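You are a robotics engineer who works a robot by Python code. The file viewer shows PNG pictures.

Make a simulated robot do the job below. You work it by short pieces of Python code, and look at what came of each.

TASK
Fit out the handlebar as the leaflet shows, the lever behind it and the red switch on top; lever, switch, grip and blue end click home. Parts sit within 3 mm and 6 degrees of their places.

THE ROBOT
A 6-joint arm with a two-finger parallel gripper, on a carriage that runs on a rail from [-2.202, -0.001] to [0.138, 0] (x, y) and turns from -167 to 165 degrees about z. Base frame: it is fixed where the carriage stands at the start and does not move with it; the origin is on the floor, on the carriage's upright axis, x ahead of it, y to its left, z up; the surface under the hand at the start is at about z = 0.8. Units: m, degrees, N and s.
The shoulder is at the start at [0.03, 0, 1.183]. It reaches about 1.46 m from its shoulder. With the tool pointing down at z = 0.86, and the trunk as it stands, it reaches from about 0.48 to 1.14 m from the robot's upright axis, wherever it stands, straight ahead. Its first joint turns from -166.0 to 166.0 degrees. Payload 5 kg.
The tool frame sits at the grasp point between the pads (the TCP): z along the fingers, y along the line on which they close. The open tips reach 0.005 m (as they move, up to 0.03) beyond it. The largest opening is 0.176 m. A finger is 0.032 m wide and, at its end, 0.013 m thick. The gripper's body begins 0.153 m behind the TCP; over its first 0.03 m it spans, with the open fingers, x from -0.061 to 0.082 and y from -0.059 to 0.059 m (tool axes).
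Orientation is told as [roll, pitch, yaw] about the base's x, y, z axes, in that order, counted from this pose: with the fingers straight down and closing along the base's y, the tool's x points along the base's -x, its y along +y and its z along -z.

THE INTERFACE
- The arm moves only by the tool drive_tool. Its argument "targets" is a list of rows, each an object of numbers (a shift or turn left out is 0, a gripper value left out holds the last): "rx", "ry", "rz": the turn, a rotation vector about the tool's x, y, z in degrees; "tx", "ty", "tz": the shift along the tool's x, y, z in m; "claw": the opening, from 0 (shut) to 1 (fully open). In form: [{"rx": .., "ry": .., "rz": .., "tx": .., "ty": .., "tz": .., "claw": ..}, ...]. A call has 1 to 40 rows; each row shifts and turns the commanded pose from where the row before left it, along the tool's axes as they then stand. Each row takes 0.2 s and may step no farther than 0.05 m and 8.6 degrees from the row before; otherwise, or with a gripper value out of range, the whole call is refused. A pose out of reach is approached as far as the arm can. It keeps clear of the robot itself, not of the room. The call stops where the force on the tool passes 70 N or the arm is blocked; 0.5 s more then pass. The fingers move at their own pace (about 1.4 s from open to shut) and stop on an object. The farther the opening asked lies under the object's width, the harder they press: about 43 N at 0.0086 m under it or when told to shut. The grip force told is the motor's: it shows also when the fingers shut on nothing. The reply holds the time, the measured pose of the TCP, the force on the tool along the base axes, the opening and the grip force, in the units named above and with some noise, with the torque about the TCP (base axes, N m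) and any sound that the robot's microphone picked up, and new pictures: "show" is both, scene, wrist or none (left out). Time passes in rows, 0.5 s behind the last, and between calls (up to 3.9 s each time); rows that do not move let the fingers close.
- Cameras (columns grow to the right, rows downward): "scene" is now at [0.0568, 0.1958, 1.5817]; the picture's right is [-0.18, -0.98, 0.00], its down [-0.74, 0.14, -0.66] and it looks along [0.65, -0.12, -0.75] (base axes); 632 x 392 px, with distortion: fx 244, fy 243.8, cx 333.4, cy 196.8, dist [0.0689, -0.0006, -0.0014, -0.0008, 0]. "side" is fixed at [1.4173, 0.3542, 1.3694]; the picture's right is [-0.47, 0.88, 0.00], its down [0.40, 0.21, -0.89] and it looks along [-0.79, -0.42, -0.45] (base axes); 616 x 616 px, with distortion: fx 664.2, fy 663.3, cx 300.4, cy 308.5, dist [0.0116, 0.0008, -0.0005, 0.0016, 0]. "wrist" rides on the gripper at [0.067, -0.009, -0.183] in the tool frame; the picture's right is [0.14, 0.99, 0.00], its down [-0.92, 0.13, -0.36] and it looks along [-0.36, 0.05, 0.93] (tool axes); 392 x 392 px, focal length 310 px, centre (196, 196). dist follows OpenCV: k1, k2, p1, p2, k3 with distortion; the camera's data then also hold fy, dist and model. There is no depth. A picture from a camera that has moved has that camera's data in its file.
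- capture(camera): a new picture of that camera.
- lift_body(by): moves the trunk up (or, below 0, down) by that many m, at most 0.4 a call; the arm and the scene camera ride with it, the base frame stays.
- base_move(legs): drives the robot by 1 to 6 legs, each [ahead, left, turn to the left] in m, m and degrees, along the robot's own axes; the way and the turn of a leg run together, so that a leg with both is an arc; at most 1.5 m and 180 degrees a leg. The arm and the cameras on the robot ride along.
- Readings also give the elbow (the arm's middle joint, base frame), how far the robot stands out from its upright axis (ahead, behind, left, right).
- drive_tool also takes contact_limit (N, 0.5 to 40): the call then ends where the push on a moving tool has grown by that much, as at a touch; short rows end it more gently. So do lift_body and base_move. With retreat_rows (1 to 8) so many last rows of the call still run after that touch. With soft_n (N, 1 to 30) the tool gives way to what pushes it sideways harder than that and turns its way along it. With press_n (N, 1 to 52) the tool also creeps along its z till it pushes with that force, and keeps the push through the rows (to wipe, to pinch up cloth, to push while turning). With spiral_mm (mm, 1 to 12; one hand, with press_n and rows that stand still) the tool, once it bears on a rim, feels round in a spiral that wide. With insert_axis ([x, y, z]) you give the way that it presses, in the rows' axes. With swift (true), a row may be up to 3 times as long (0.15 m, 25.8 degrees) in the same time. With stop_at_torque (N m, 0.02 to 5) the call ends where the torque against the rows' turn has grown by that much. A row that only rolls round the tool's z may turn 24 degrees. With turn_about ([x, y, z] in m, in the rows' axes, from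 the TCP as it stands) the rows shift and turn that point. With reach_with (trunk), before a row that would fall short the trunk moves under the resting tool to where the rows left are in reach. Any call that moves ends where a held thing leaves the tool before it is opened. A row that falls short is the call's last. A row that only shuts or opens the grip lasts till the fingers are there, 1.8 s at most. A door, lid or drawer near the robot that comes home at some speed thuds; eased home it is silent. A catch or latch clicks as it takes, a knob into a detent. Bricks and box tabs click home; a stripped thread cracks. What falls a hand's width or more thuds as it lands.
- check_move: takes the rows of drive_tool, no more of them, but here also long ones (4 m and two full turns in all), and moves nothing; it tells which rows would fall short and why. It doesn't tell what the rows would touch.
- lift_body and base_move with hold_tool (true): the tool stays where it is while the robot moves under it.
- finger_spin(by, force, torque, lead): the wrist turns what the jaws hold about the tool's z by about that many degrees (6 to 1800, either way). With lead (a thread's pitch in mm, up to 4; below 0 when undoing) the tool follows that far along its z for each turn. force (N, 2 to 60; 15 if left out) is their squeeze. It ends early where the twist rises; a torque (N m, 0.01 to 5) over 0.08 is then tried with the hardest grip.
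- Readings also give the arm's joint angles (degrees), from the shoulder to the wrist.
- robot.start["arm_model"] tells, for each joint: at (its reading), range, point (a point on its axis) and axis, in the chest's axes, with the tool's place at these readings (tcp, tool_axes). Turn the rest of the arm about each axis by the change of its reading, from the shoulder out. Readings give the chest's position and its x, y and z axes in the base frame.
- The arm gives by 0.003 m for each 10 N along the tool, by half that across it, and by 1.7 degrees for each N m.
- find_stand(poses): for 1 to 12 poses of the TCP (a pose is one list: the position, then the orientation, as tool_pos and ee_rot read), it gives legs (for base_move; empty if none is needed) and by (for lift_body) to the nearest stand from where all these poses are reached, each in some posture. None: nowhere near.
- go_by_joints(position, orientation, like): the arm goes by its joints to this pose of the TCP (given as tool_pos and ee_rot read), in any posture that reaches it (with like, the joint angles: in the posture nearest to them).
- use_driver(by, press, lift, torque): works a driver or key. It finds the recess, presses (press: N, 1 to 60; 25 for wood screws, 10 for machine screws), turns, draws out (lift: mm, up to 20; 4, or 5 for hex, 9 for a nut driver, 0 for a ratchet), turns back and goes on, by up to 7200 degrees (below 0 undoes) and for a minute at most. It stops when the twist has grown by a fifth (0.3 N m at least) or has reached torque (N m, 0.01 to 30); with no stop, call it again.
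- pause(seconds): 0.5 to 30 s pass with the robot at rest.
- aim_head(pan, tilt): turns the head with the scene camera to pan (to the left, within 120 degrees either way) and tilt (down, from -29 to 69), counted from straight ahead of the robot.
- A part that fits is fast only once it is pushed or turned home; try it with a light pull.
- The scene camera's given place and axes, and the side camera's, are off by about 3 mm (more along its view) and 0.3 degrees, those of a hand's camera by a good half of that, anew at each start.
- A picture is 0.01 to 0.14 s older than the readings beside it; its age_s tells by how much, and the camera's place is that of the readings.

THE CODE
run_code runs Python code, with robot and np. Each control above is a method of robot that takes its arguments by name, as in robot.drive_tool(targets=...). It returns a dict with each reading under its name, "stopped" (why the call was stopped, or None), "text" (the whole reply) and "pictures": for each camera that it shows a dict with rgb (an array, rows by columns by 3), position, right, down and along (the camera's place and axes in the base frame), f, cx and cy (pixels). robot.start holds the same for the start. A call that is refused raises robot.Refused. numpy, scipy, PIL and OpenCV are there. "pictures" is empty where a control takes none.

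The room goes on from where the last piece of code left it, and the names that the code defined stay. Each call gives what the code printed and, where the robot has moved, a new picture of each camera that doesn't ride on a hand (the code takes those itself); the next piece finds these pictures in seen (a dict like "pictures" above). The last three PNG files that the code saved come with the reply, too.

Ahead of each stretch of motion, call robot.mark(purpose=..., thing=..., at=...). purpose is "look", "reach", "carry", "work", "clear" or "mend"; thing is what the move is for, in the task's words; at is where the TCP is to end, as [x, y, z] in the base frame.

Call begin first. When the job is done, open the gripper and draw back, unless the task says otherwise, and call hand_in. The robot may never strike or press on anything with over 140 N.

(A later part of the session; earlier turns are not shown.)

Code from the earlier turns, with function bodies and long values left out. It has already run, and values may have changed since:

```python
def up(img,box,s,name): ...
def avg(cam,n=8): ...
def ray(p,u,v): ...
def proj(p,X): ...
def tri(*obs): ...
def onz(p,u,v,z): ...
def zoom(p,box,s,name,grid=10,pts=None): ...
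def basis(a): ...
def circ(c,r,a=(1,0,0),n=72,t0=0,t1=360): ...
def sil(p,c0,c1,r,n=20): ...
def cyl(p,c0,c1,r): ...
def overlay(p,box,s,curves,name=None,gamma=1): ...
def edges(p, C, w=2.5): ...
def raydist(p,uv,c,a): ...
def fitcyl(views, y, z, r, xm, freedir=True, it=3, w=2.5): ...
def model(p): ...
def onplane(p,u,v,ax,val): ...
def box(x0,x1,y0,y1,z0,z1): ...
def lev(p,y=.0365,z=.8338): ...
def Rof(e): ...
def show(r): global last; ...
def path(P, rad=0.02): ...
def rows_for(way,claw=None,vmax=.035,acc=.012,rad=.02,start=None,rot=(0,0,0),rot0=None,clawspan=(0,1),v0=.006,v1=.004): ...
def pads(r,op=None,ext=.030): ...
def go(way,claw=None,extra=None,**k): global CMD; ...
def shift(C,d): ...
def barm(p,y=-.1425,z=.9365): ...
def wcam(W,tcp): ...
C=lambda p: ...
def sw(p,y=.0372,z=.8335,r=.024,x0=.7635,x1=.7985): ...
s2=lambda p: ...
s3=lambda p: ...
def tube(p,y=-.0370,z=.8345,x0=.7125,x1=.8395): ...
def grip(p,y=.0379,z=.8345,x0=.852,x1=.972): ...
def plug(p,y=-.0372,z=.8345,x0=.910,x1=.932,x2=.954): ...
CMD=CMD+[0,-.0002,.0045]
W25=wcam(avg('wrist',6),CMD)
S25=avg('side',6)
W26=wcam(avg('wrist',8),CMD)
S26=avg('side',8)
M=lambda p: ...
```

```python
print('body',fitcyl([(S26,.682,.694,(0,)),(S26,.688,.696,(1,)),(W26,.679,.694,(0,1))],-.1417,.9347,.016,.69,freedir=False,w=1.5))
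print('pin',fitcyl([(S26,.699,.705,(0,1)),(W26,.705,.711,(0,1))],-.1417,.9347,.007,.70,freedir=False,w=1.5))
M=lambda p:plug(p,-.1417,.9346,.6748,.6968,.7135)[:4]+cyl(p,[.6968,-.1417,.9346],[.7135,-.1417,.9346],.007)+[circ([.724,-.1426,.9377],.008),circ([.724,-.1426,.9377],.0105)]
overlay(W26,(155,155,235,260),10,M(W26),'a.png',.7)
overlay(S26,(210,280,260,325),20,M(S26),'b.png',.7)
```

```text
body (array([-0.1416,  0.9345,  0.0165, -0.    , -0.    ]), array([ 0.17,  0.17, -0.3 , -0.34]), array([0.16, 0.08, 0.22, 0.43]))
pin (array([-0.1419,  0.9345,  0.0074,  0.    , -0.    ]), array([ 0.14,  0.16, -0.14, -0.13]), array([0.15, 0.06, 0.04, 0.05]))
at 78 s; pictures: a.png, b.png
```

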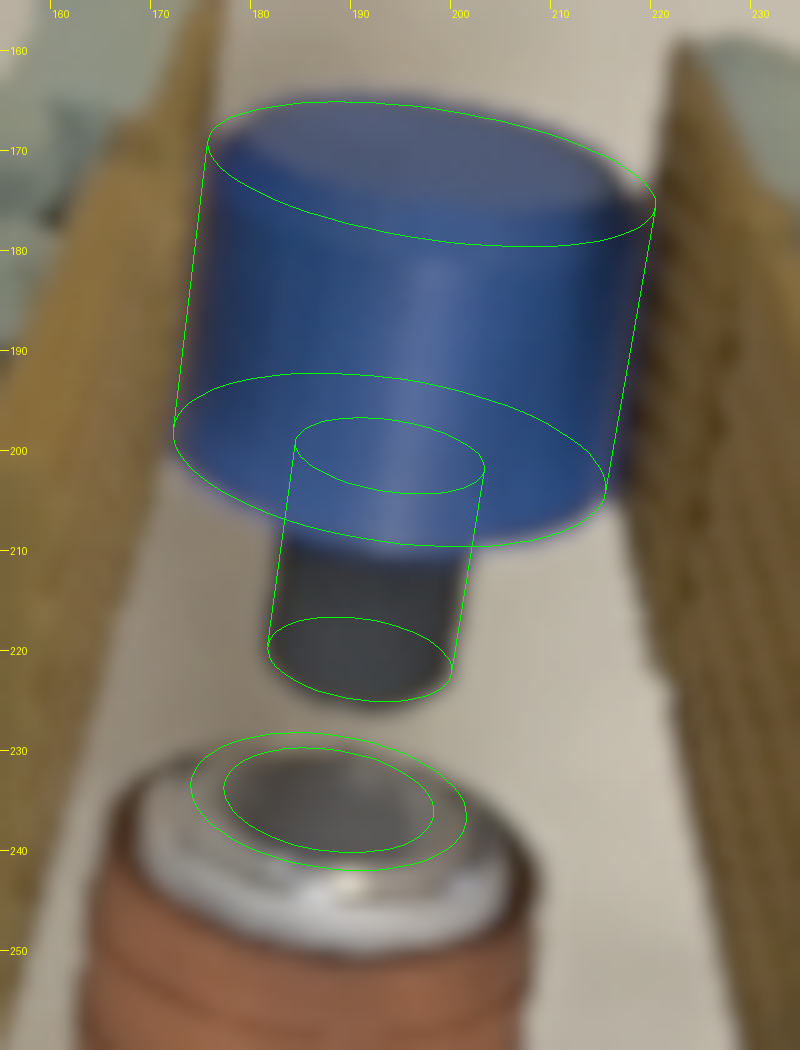

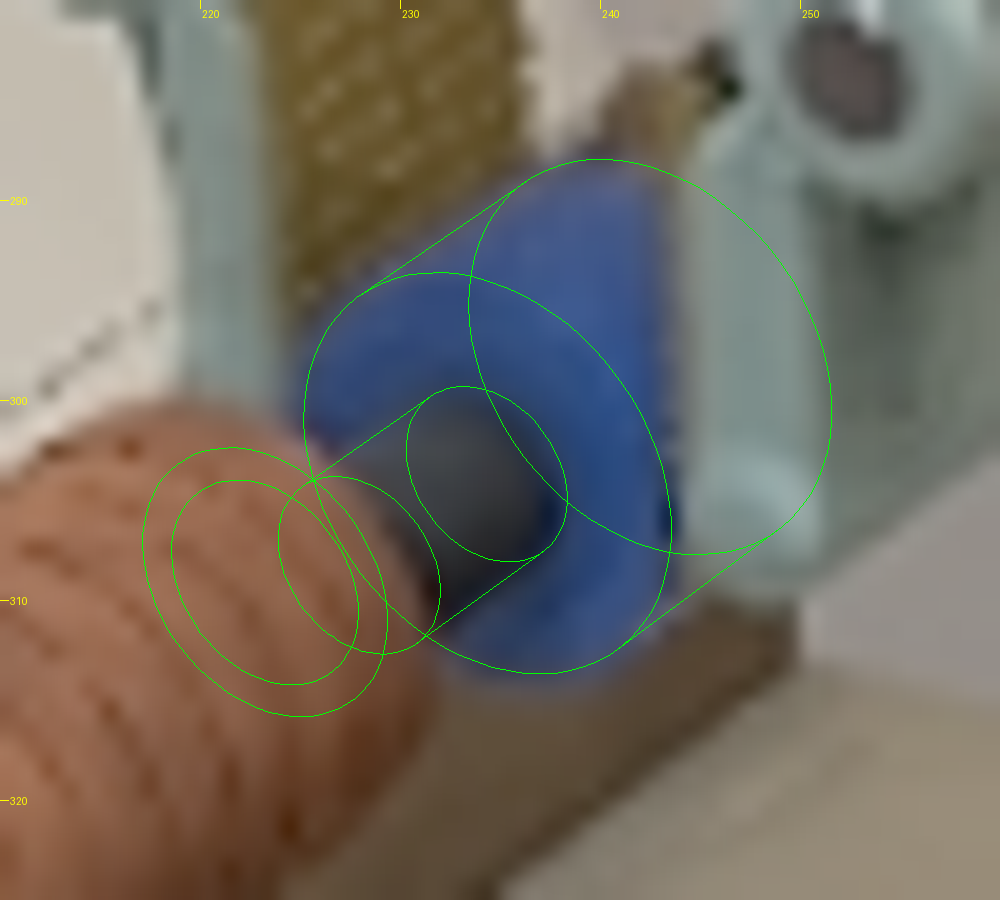

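```python
robot.mark(purpose='work',thing='blue end',at=[.7055,-.1433,.9655])
r=go([[.683,-.1433,.9655],[.698,-.1433,.9655]],rad=.0015,vmax=.003,v0=.003,v1=.003,contact_limit=8)
W27=wcam(avg('wrist',3),CMD);S27=avg('side',3)
overlay(W27,(145,150,245,290),7,[],'a.png',.7)
overlay(S27,(195,265,275,335),12,[],'b.png',.7)
```

```text
t 79.9 pos [0.6965, -0.1431, 0.9639] rot [-0.1, 0.2, 0.0] F [-3.8, -2.5, -0.2] T [-0.05, 0.09, -0.1] open 0.0317 grip 42.5 stopped None
    joints allow a turn about the tool's z of: [180.0, -160.0]
at 80 s; pictures: scene, side, a.png, b.png
```

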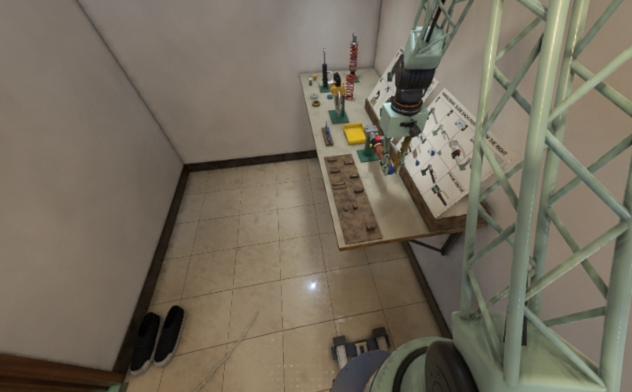

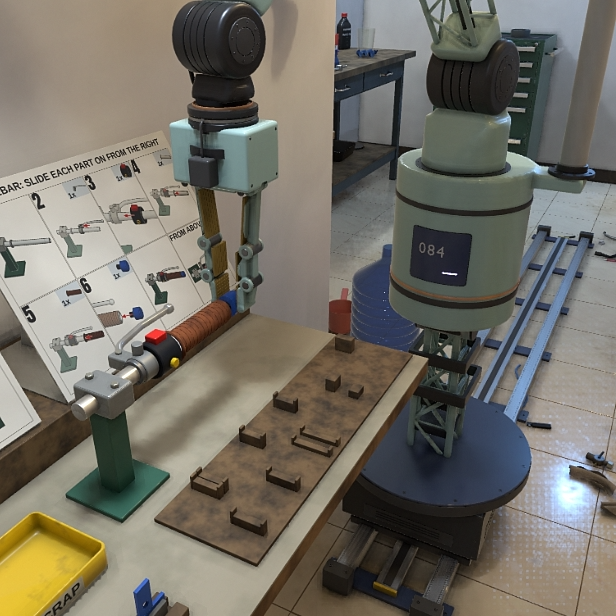

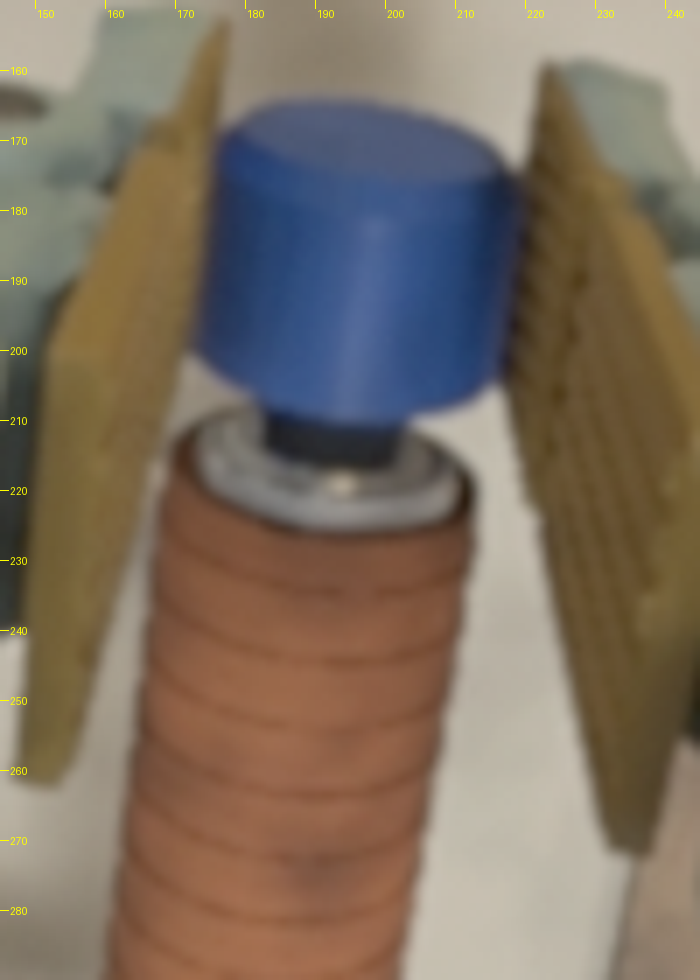

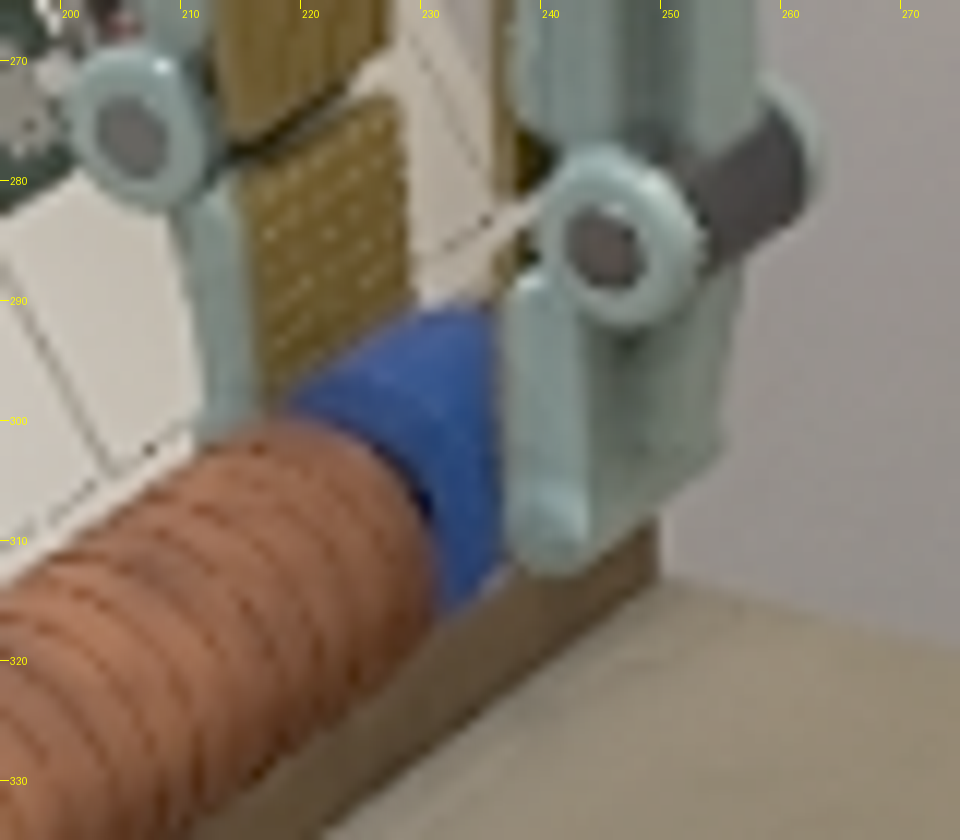

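```python
r=go([[.701,-.1437,.9655],[.7135,-.1437,.9655]],rad=.001,vmax=.002,v0=.002,v1=.002,contact_limit=26)
W28=wcam(avg('wrist',3),CMD);S28=avg('side',3)
overlay(W28,(145,150,245,290),7,[],'a.png',.7)
overlay(S28,(195,265,275,335),12,[],'b.png',.7)
```

```text
t 81.7 pos [0.7063, -0.1431, 0.9644] rot [0.1, 0.8, 0.1] F [-19.8, 0.2, 2.8] T [0.0, 0.24, 0.0] open 0.0317 grip 42.9 stopped None
    joints allow a turn about the tool's z of: [180.0, -160.0] | heard: snap
at 82 s; pictures: scene, side, a.png, b.png
```

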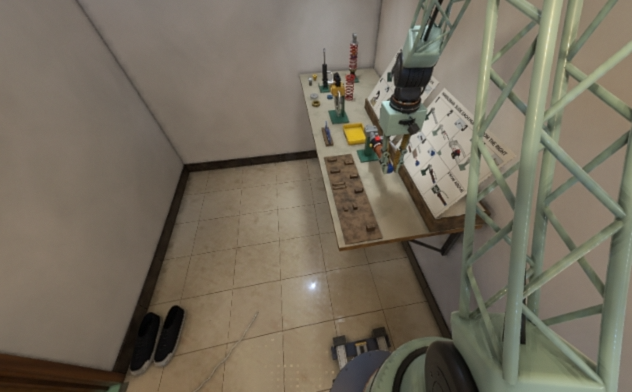

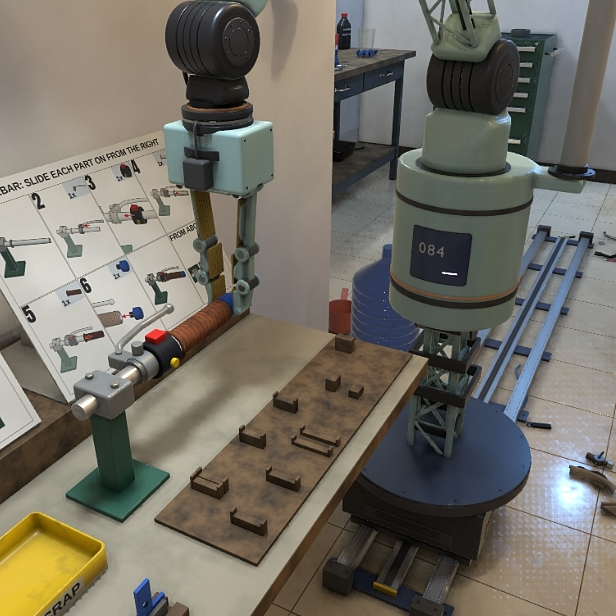

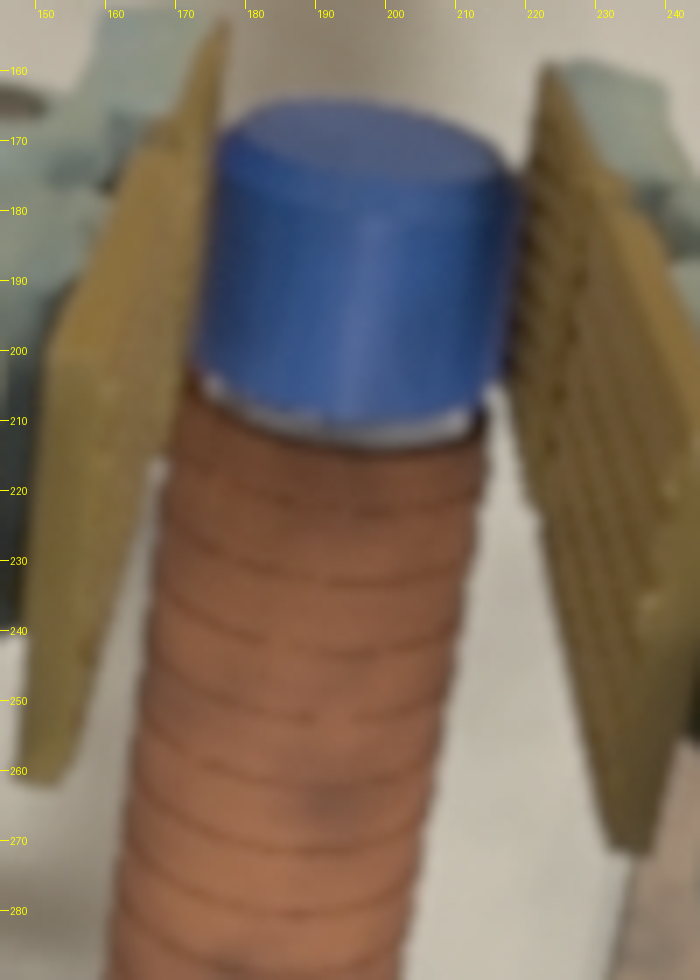

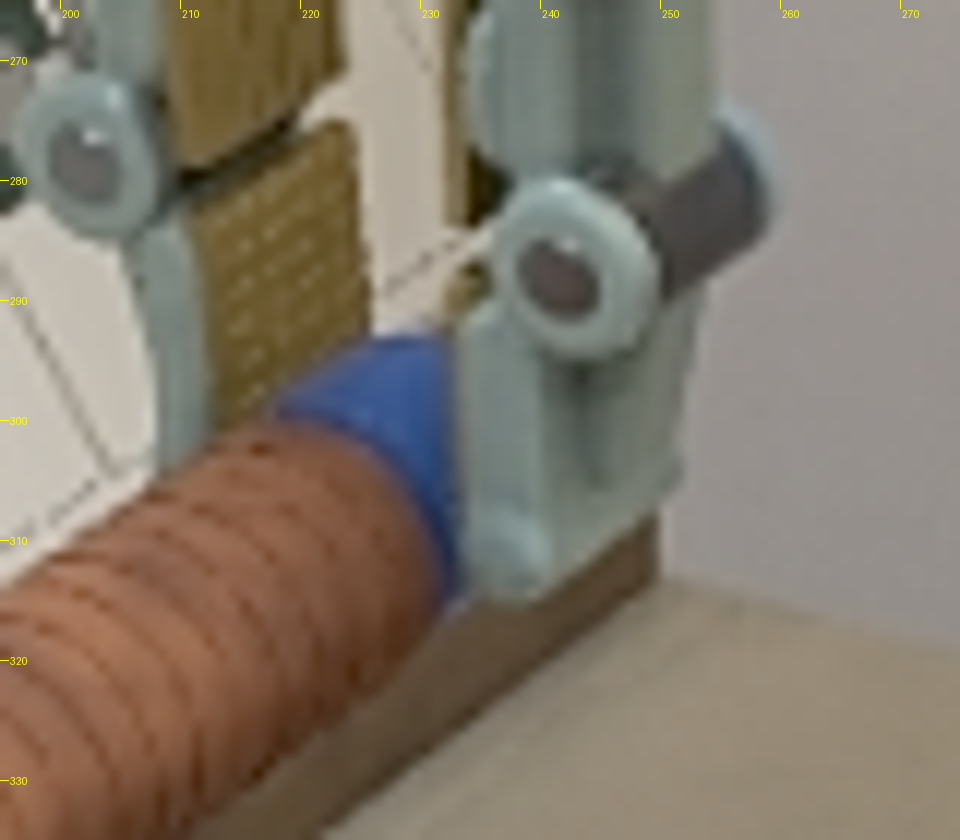

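```python
r=show(robot.drive_tool(targets=[{'tx':.0035},{'tx':.0035},{'tx':.002},{},{}]));CMD=CMD+[-.009,0,0]
W29=wcam(avg('wrist',3),CMD)
overlay(W29,(145,150,245,290),7,[],'a.png',.7)
```

```text
t 82.8 pos [0.706, -0.143, 0.964] rot [-0.1, 0.0, 0.1] F [2.9, -0.5, -1.6] T [-0.01, -0.04, -0.02] open 0.0317 grip 42.5 stopped None
    mean force: [3.05, -0.36, -2.84] | joints allow a turn about the tool's z of: [180.0, -160.0]
at 83 s; pictures: scene, side, a.png
```

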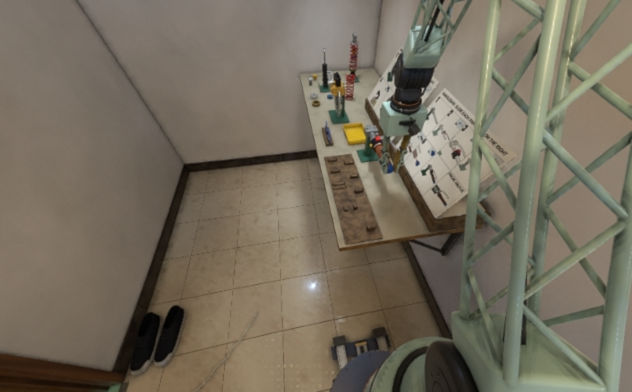

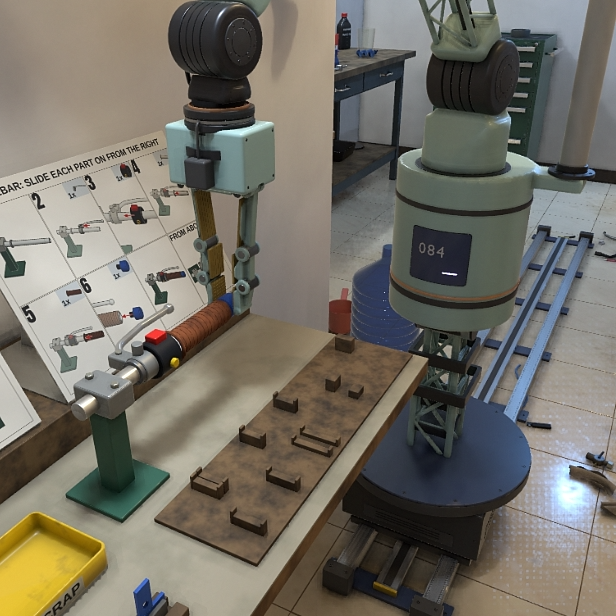

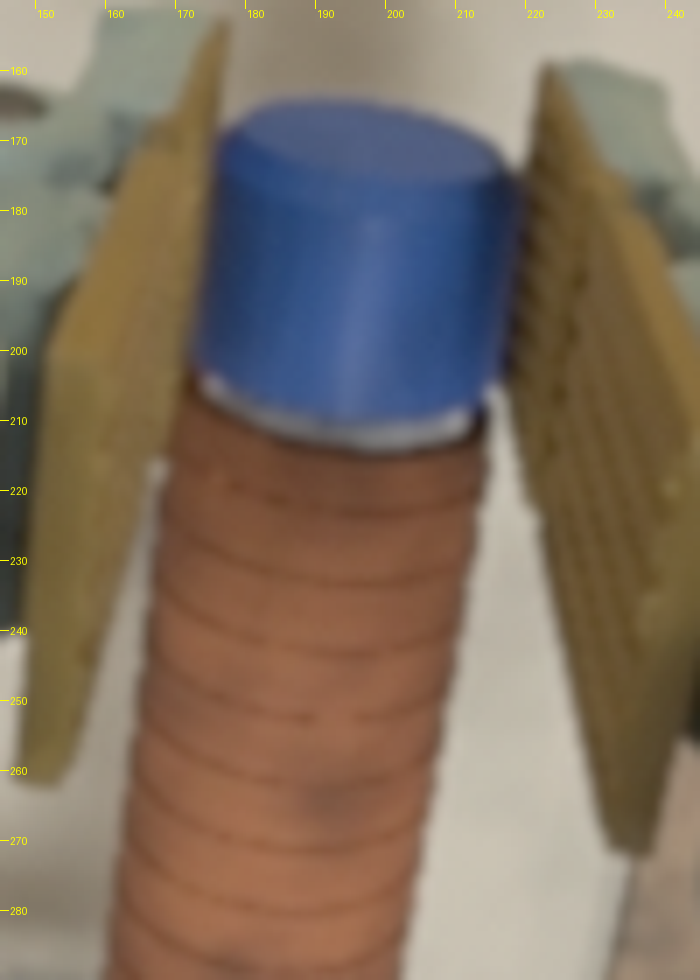

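```python
r=show(robot.drive_tool(targets=[{'tx':.0015},{},{}]));CMD=CMD+[-.0015,0,0]
W30=wcam(avg('wrist',3),CMD)
overlay(W30,(145,150,245,290),7,[],'a.png',.7)
```

```text
t 83.5 pos [0.7059, -0.1431, 0.9639] rot [0.0, -0.2, 0.1] F [6.5, 1.1, -2.2] T [0.06, -0.09, 0.04] open 0.0317 grip 42.3 stopped None
    mean force: [6.64, 1.36, -2.42] | joints allow a turn about the tool's z of: [180.0, -160.0]
at 84 s; pictures: scene, side, a.png
```

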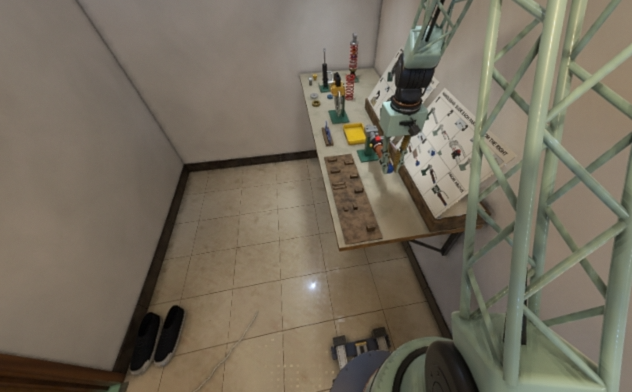

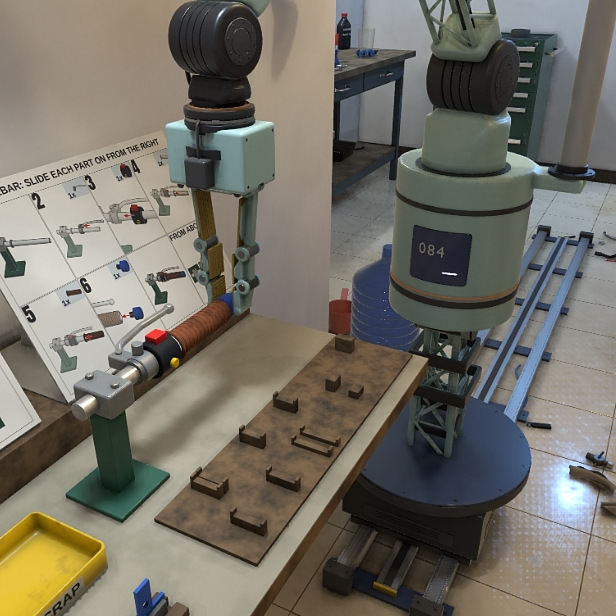

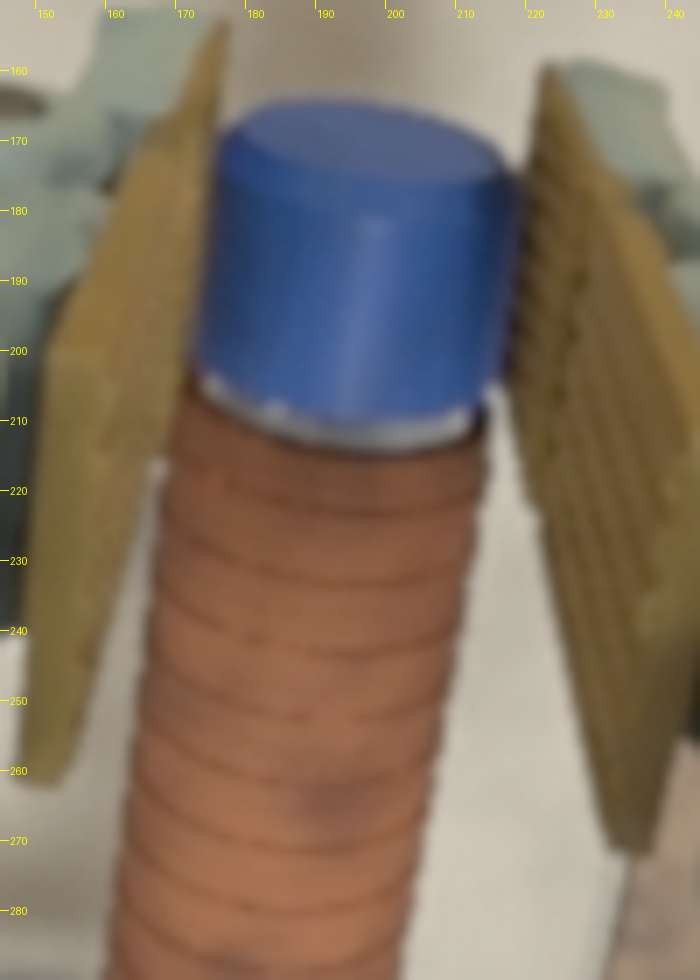

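```python
robot.mark(purpose='clear',thing='blue end',at=[.69,-.135,1.10])
show(robot.drive_tool(targets=[{'tx':-.0024},{'claw':.30}]));CMD=CMD+[.0024,0,0]
go([[CMD[0]-.004,CMD[1],1.02],[.69,-.135,1.10]],claw=.8,clawspan=(.35,1),rad=.02)
W31=wcam(avg('wrist',8),CMD);S31=avg('side',8)
overlay(W31,(100,110,280,350),5,[],'a.png',.8)
overlay(S31,(60,280,255,430),6,[],'b.png',.8)
```

```text
t 84.2 pos [0.705, -0.1423, 0.9645] rot [0.0, -0.2, 0.1] F [0.1, -0.1, -0.7] T [0.01, -0.01, 0.0] open 0.0524 grip 0.1 stopped None
    joints allow a turn about the tool's z of: [180.0, -160.0]
t 86.0 pos [0.6911, -0.134, 1.1001] rot [-0.1, -0.1, 0.1] F [-0.4, -0.2, 1.1] T [0.02, -0.02, 0.01] open 0.1408 grip 0.0 stopped None
    joints allow a turn about the tool's z of: [180.0, -160.0]
at 86 s; pictures: scene, side, a.png, b.png
```

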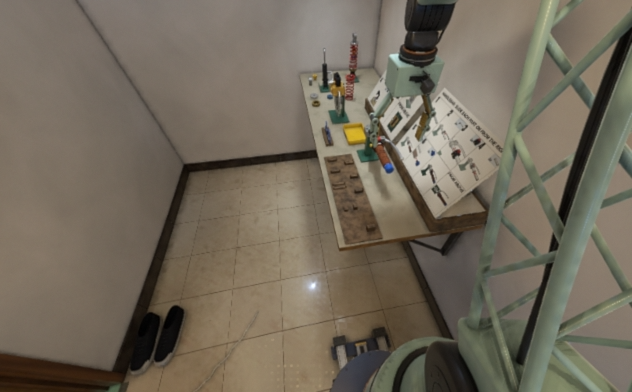

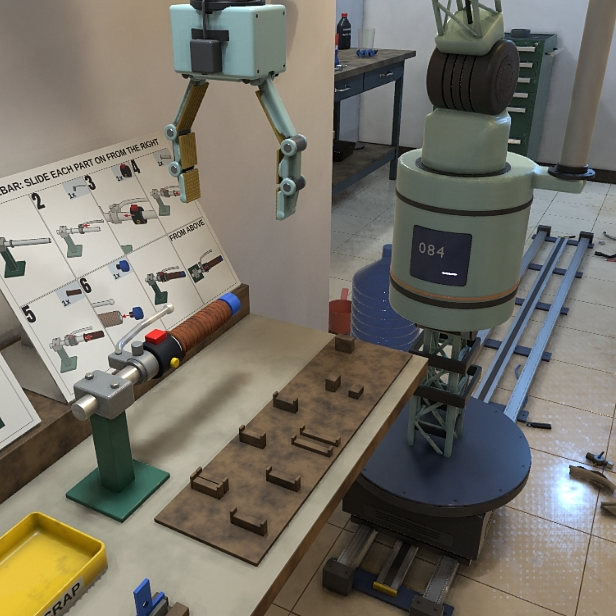

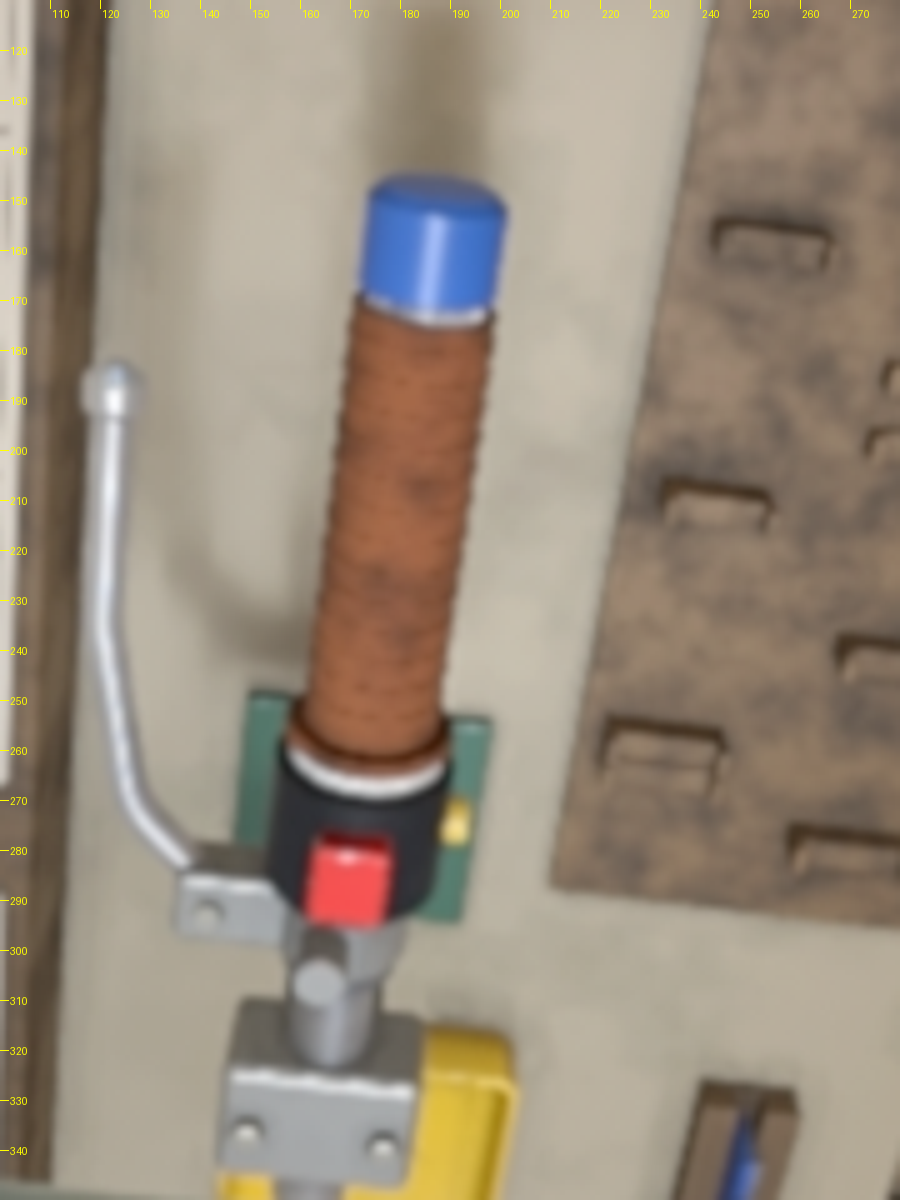

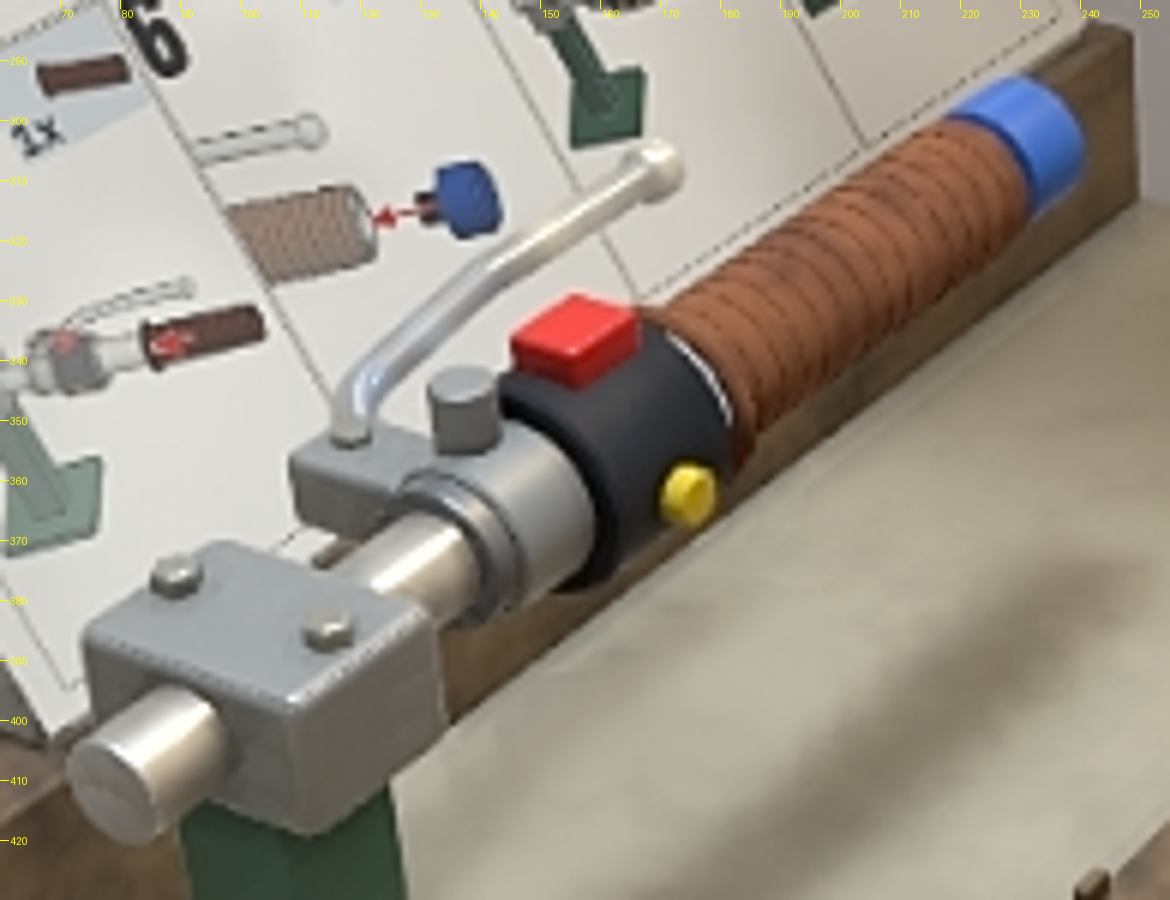

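```python
g=fitcyl([(S31,.74,.83,(0,1)),(W31,.735,.83,(0,1))],-.1424,.9372,.0174,.79,freedir=False,w=2);print('axis',g)
y0,z0=g[0][0],.9377
ball=tri((S31,169.2,308.4),(W31,122.5,188.2));red=tri((S31,155.7,334.3),(W31,169.8,287.3));knob=tri((S31,137.2,343.8),(W31,163.6,306.8))
print(ball,red,knob)
print('lever roll',np.degrees(np.arctan2(ball[0][2]-z0,y0-ball[0][1])),'switch roll',np.degrees(np.arctan2(red[0][1]-y0,red[0][2]-z0)))
print('red x',red[0][0],'knob x',knob[0][0])
```

```text
axis (array([-0.1429,  0.9367,  0.0175, -0.    , -0.    ]), array([ 0.24,  0.28, -0.26, -0.2 ]), array([0.18, 0.36, 0.25, 0.19]))
(array([ 0.7581, -0.2134,  0.9374]), [array([-0.4, -0.1]), array([ 0.4, -0.2])]) (array([ 0.8688, -0.143 ,  0.9677]), [array([ 0.1, -0. ]), array([-0.1,  0. ])]) (array([ 0.8988, -0.1473,  0.9684]), [array([-0.2, -0.1]), array([ 0.2, -0.1])])
lever roll -0.2684145688460216 switch roll -0.29546738320422805
red x 0.8687909033264486 knob x 0.8987907868114636
at 86 s; pictures: none, as the robot has not moved
```

Request:
hand_in()

```text
Handed in.
```

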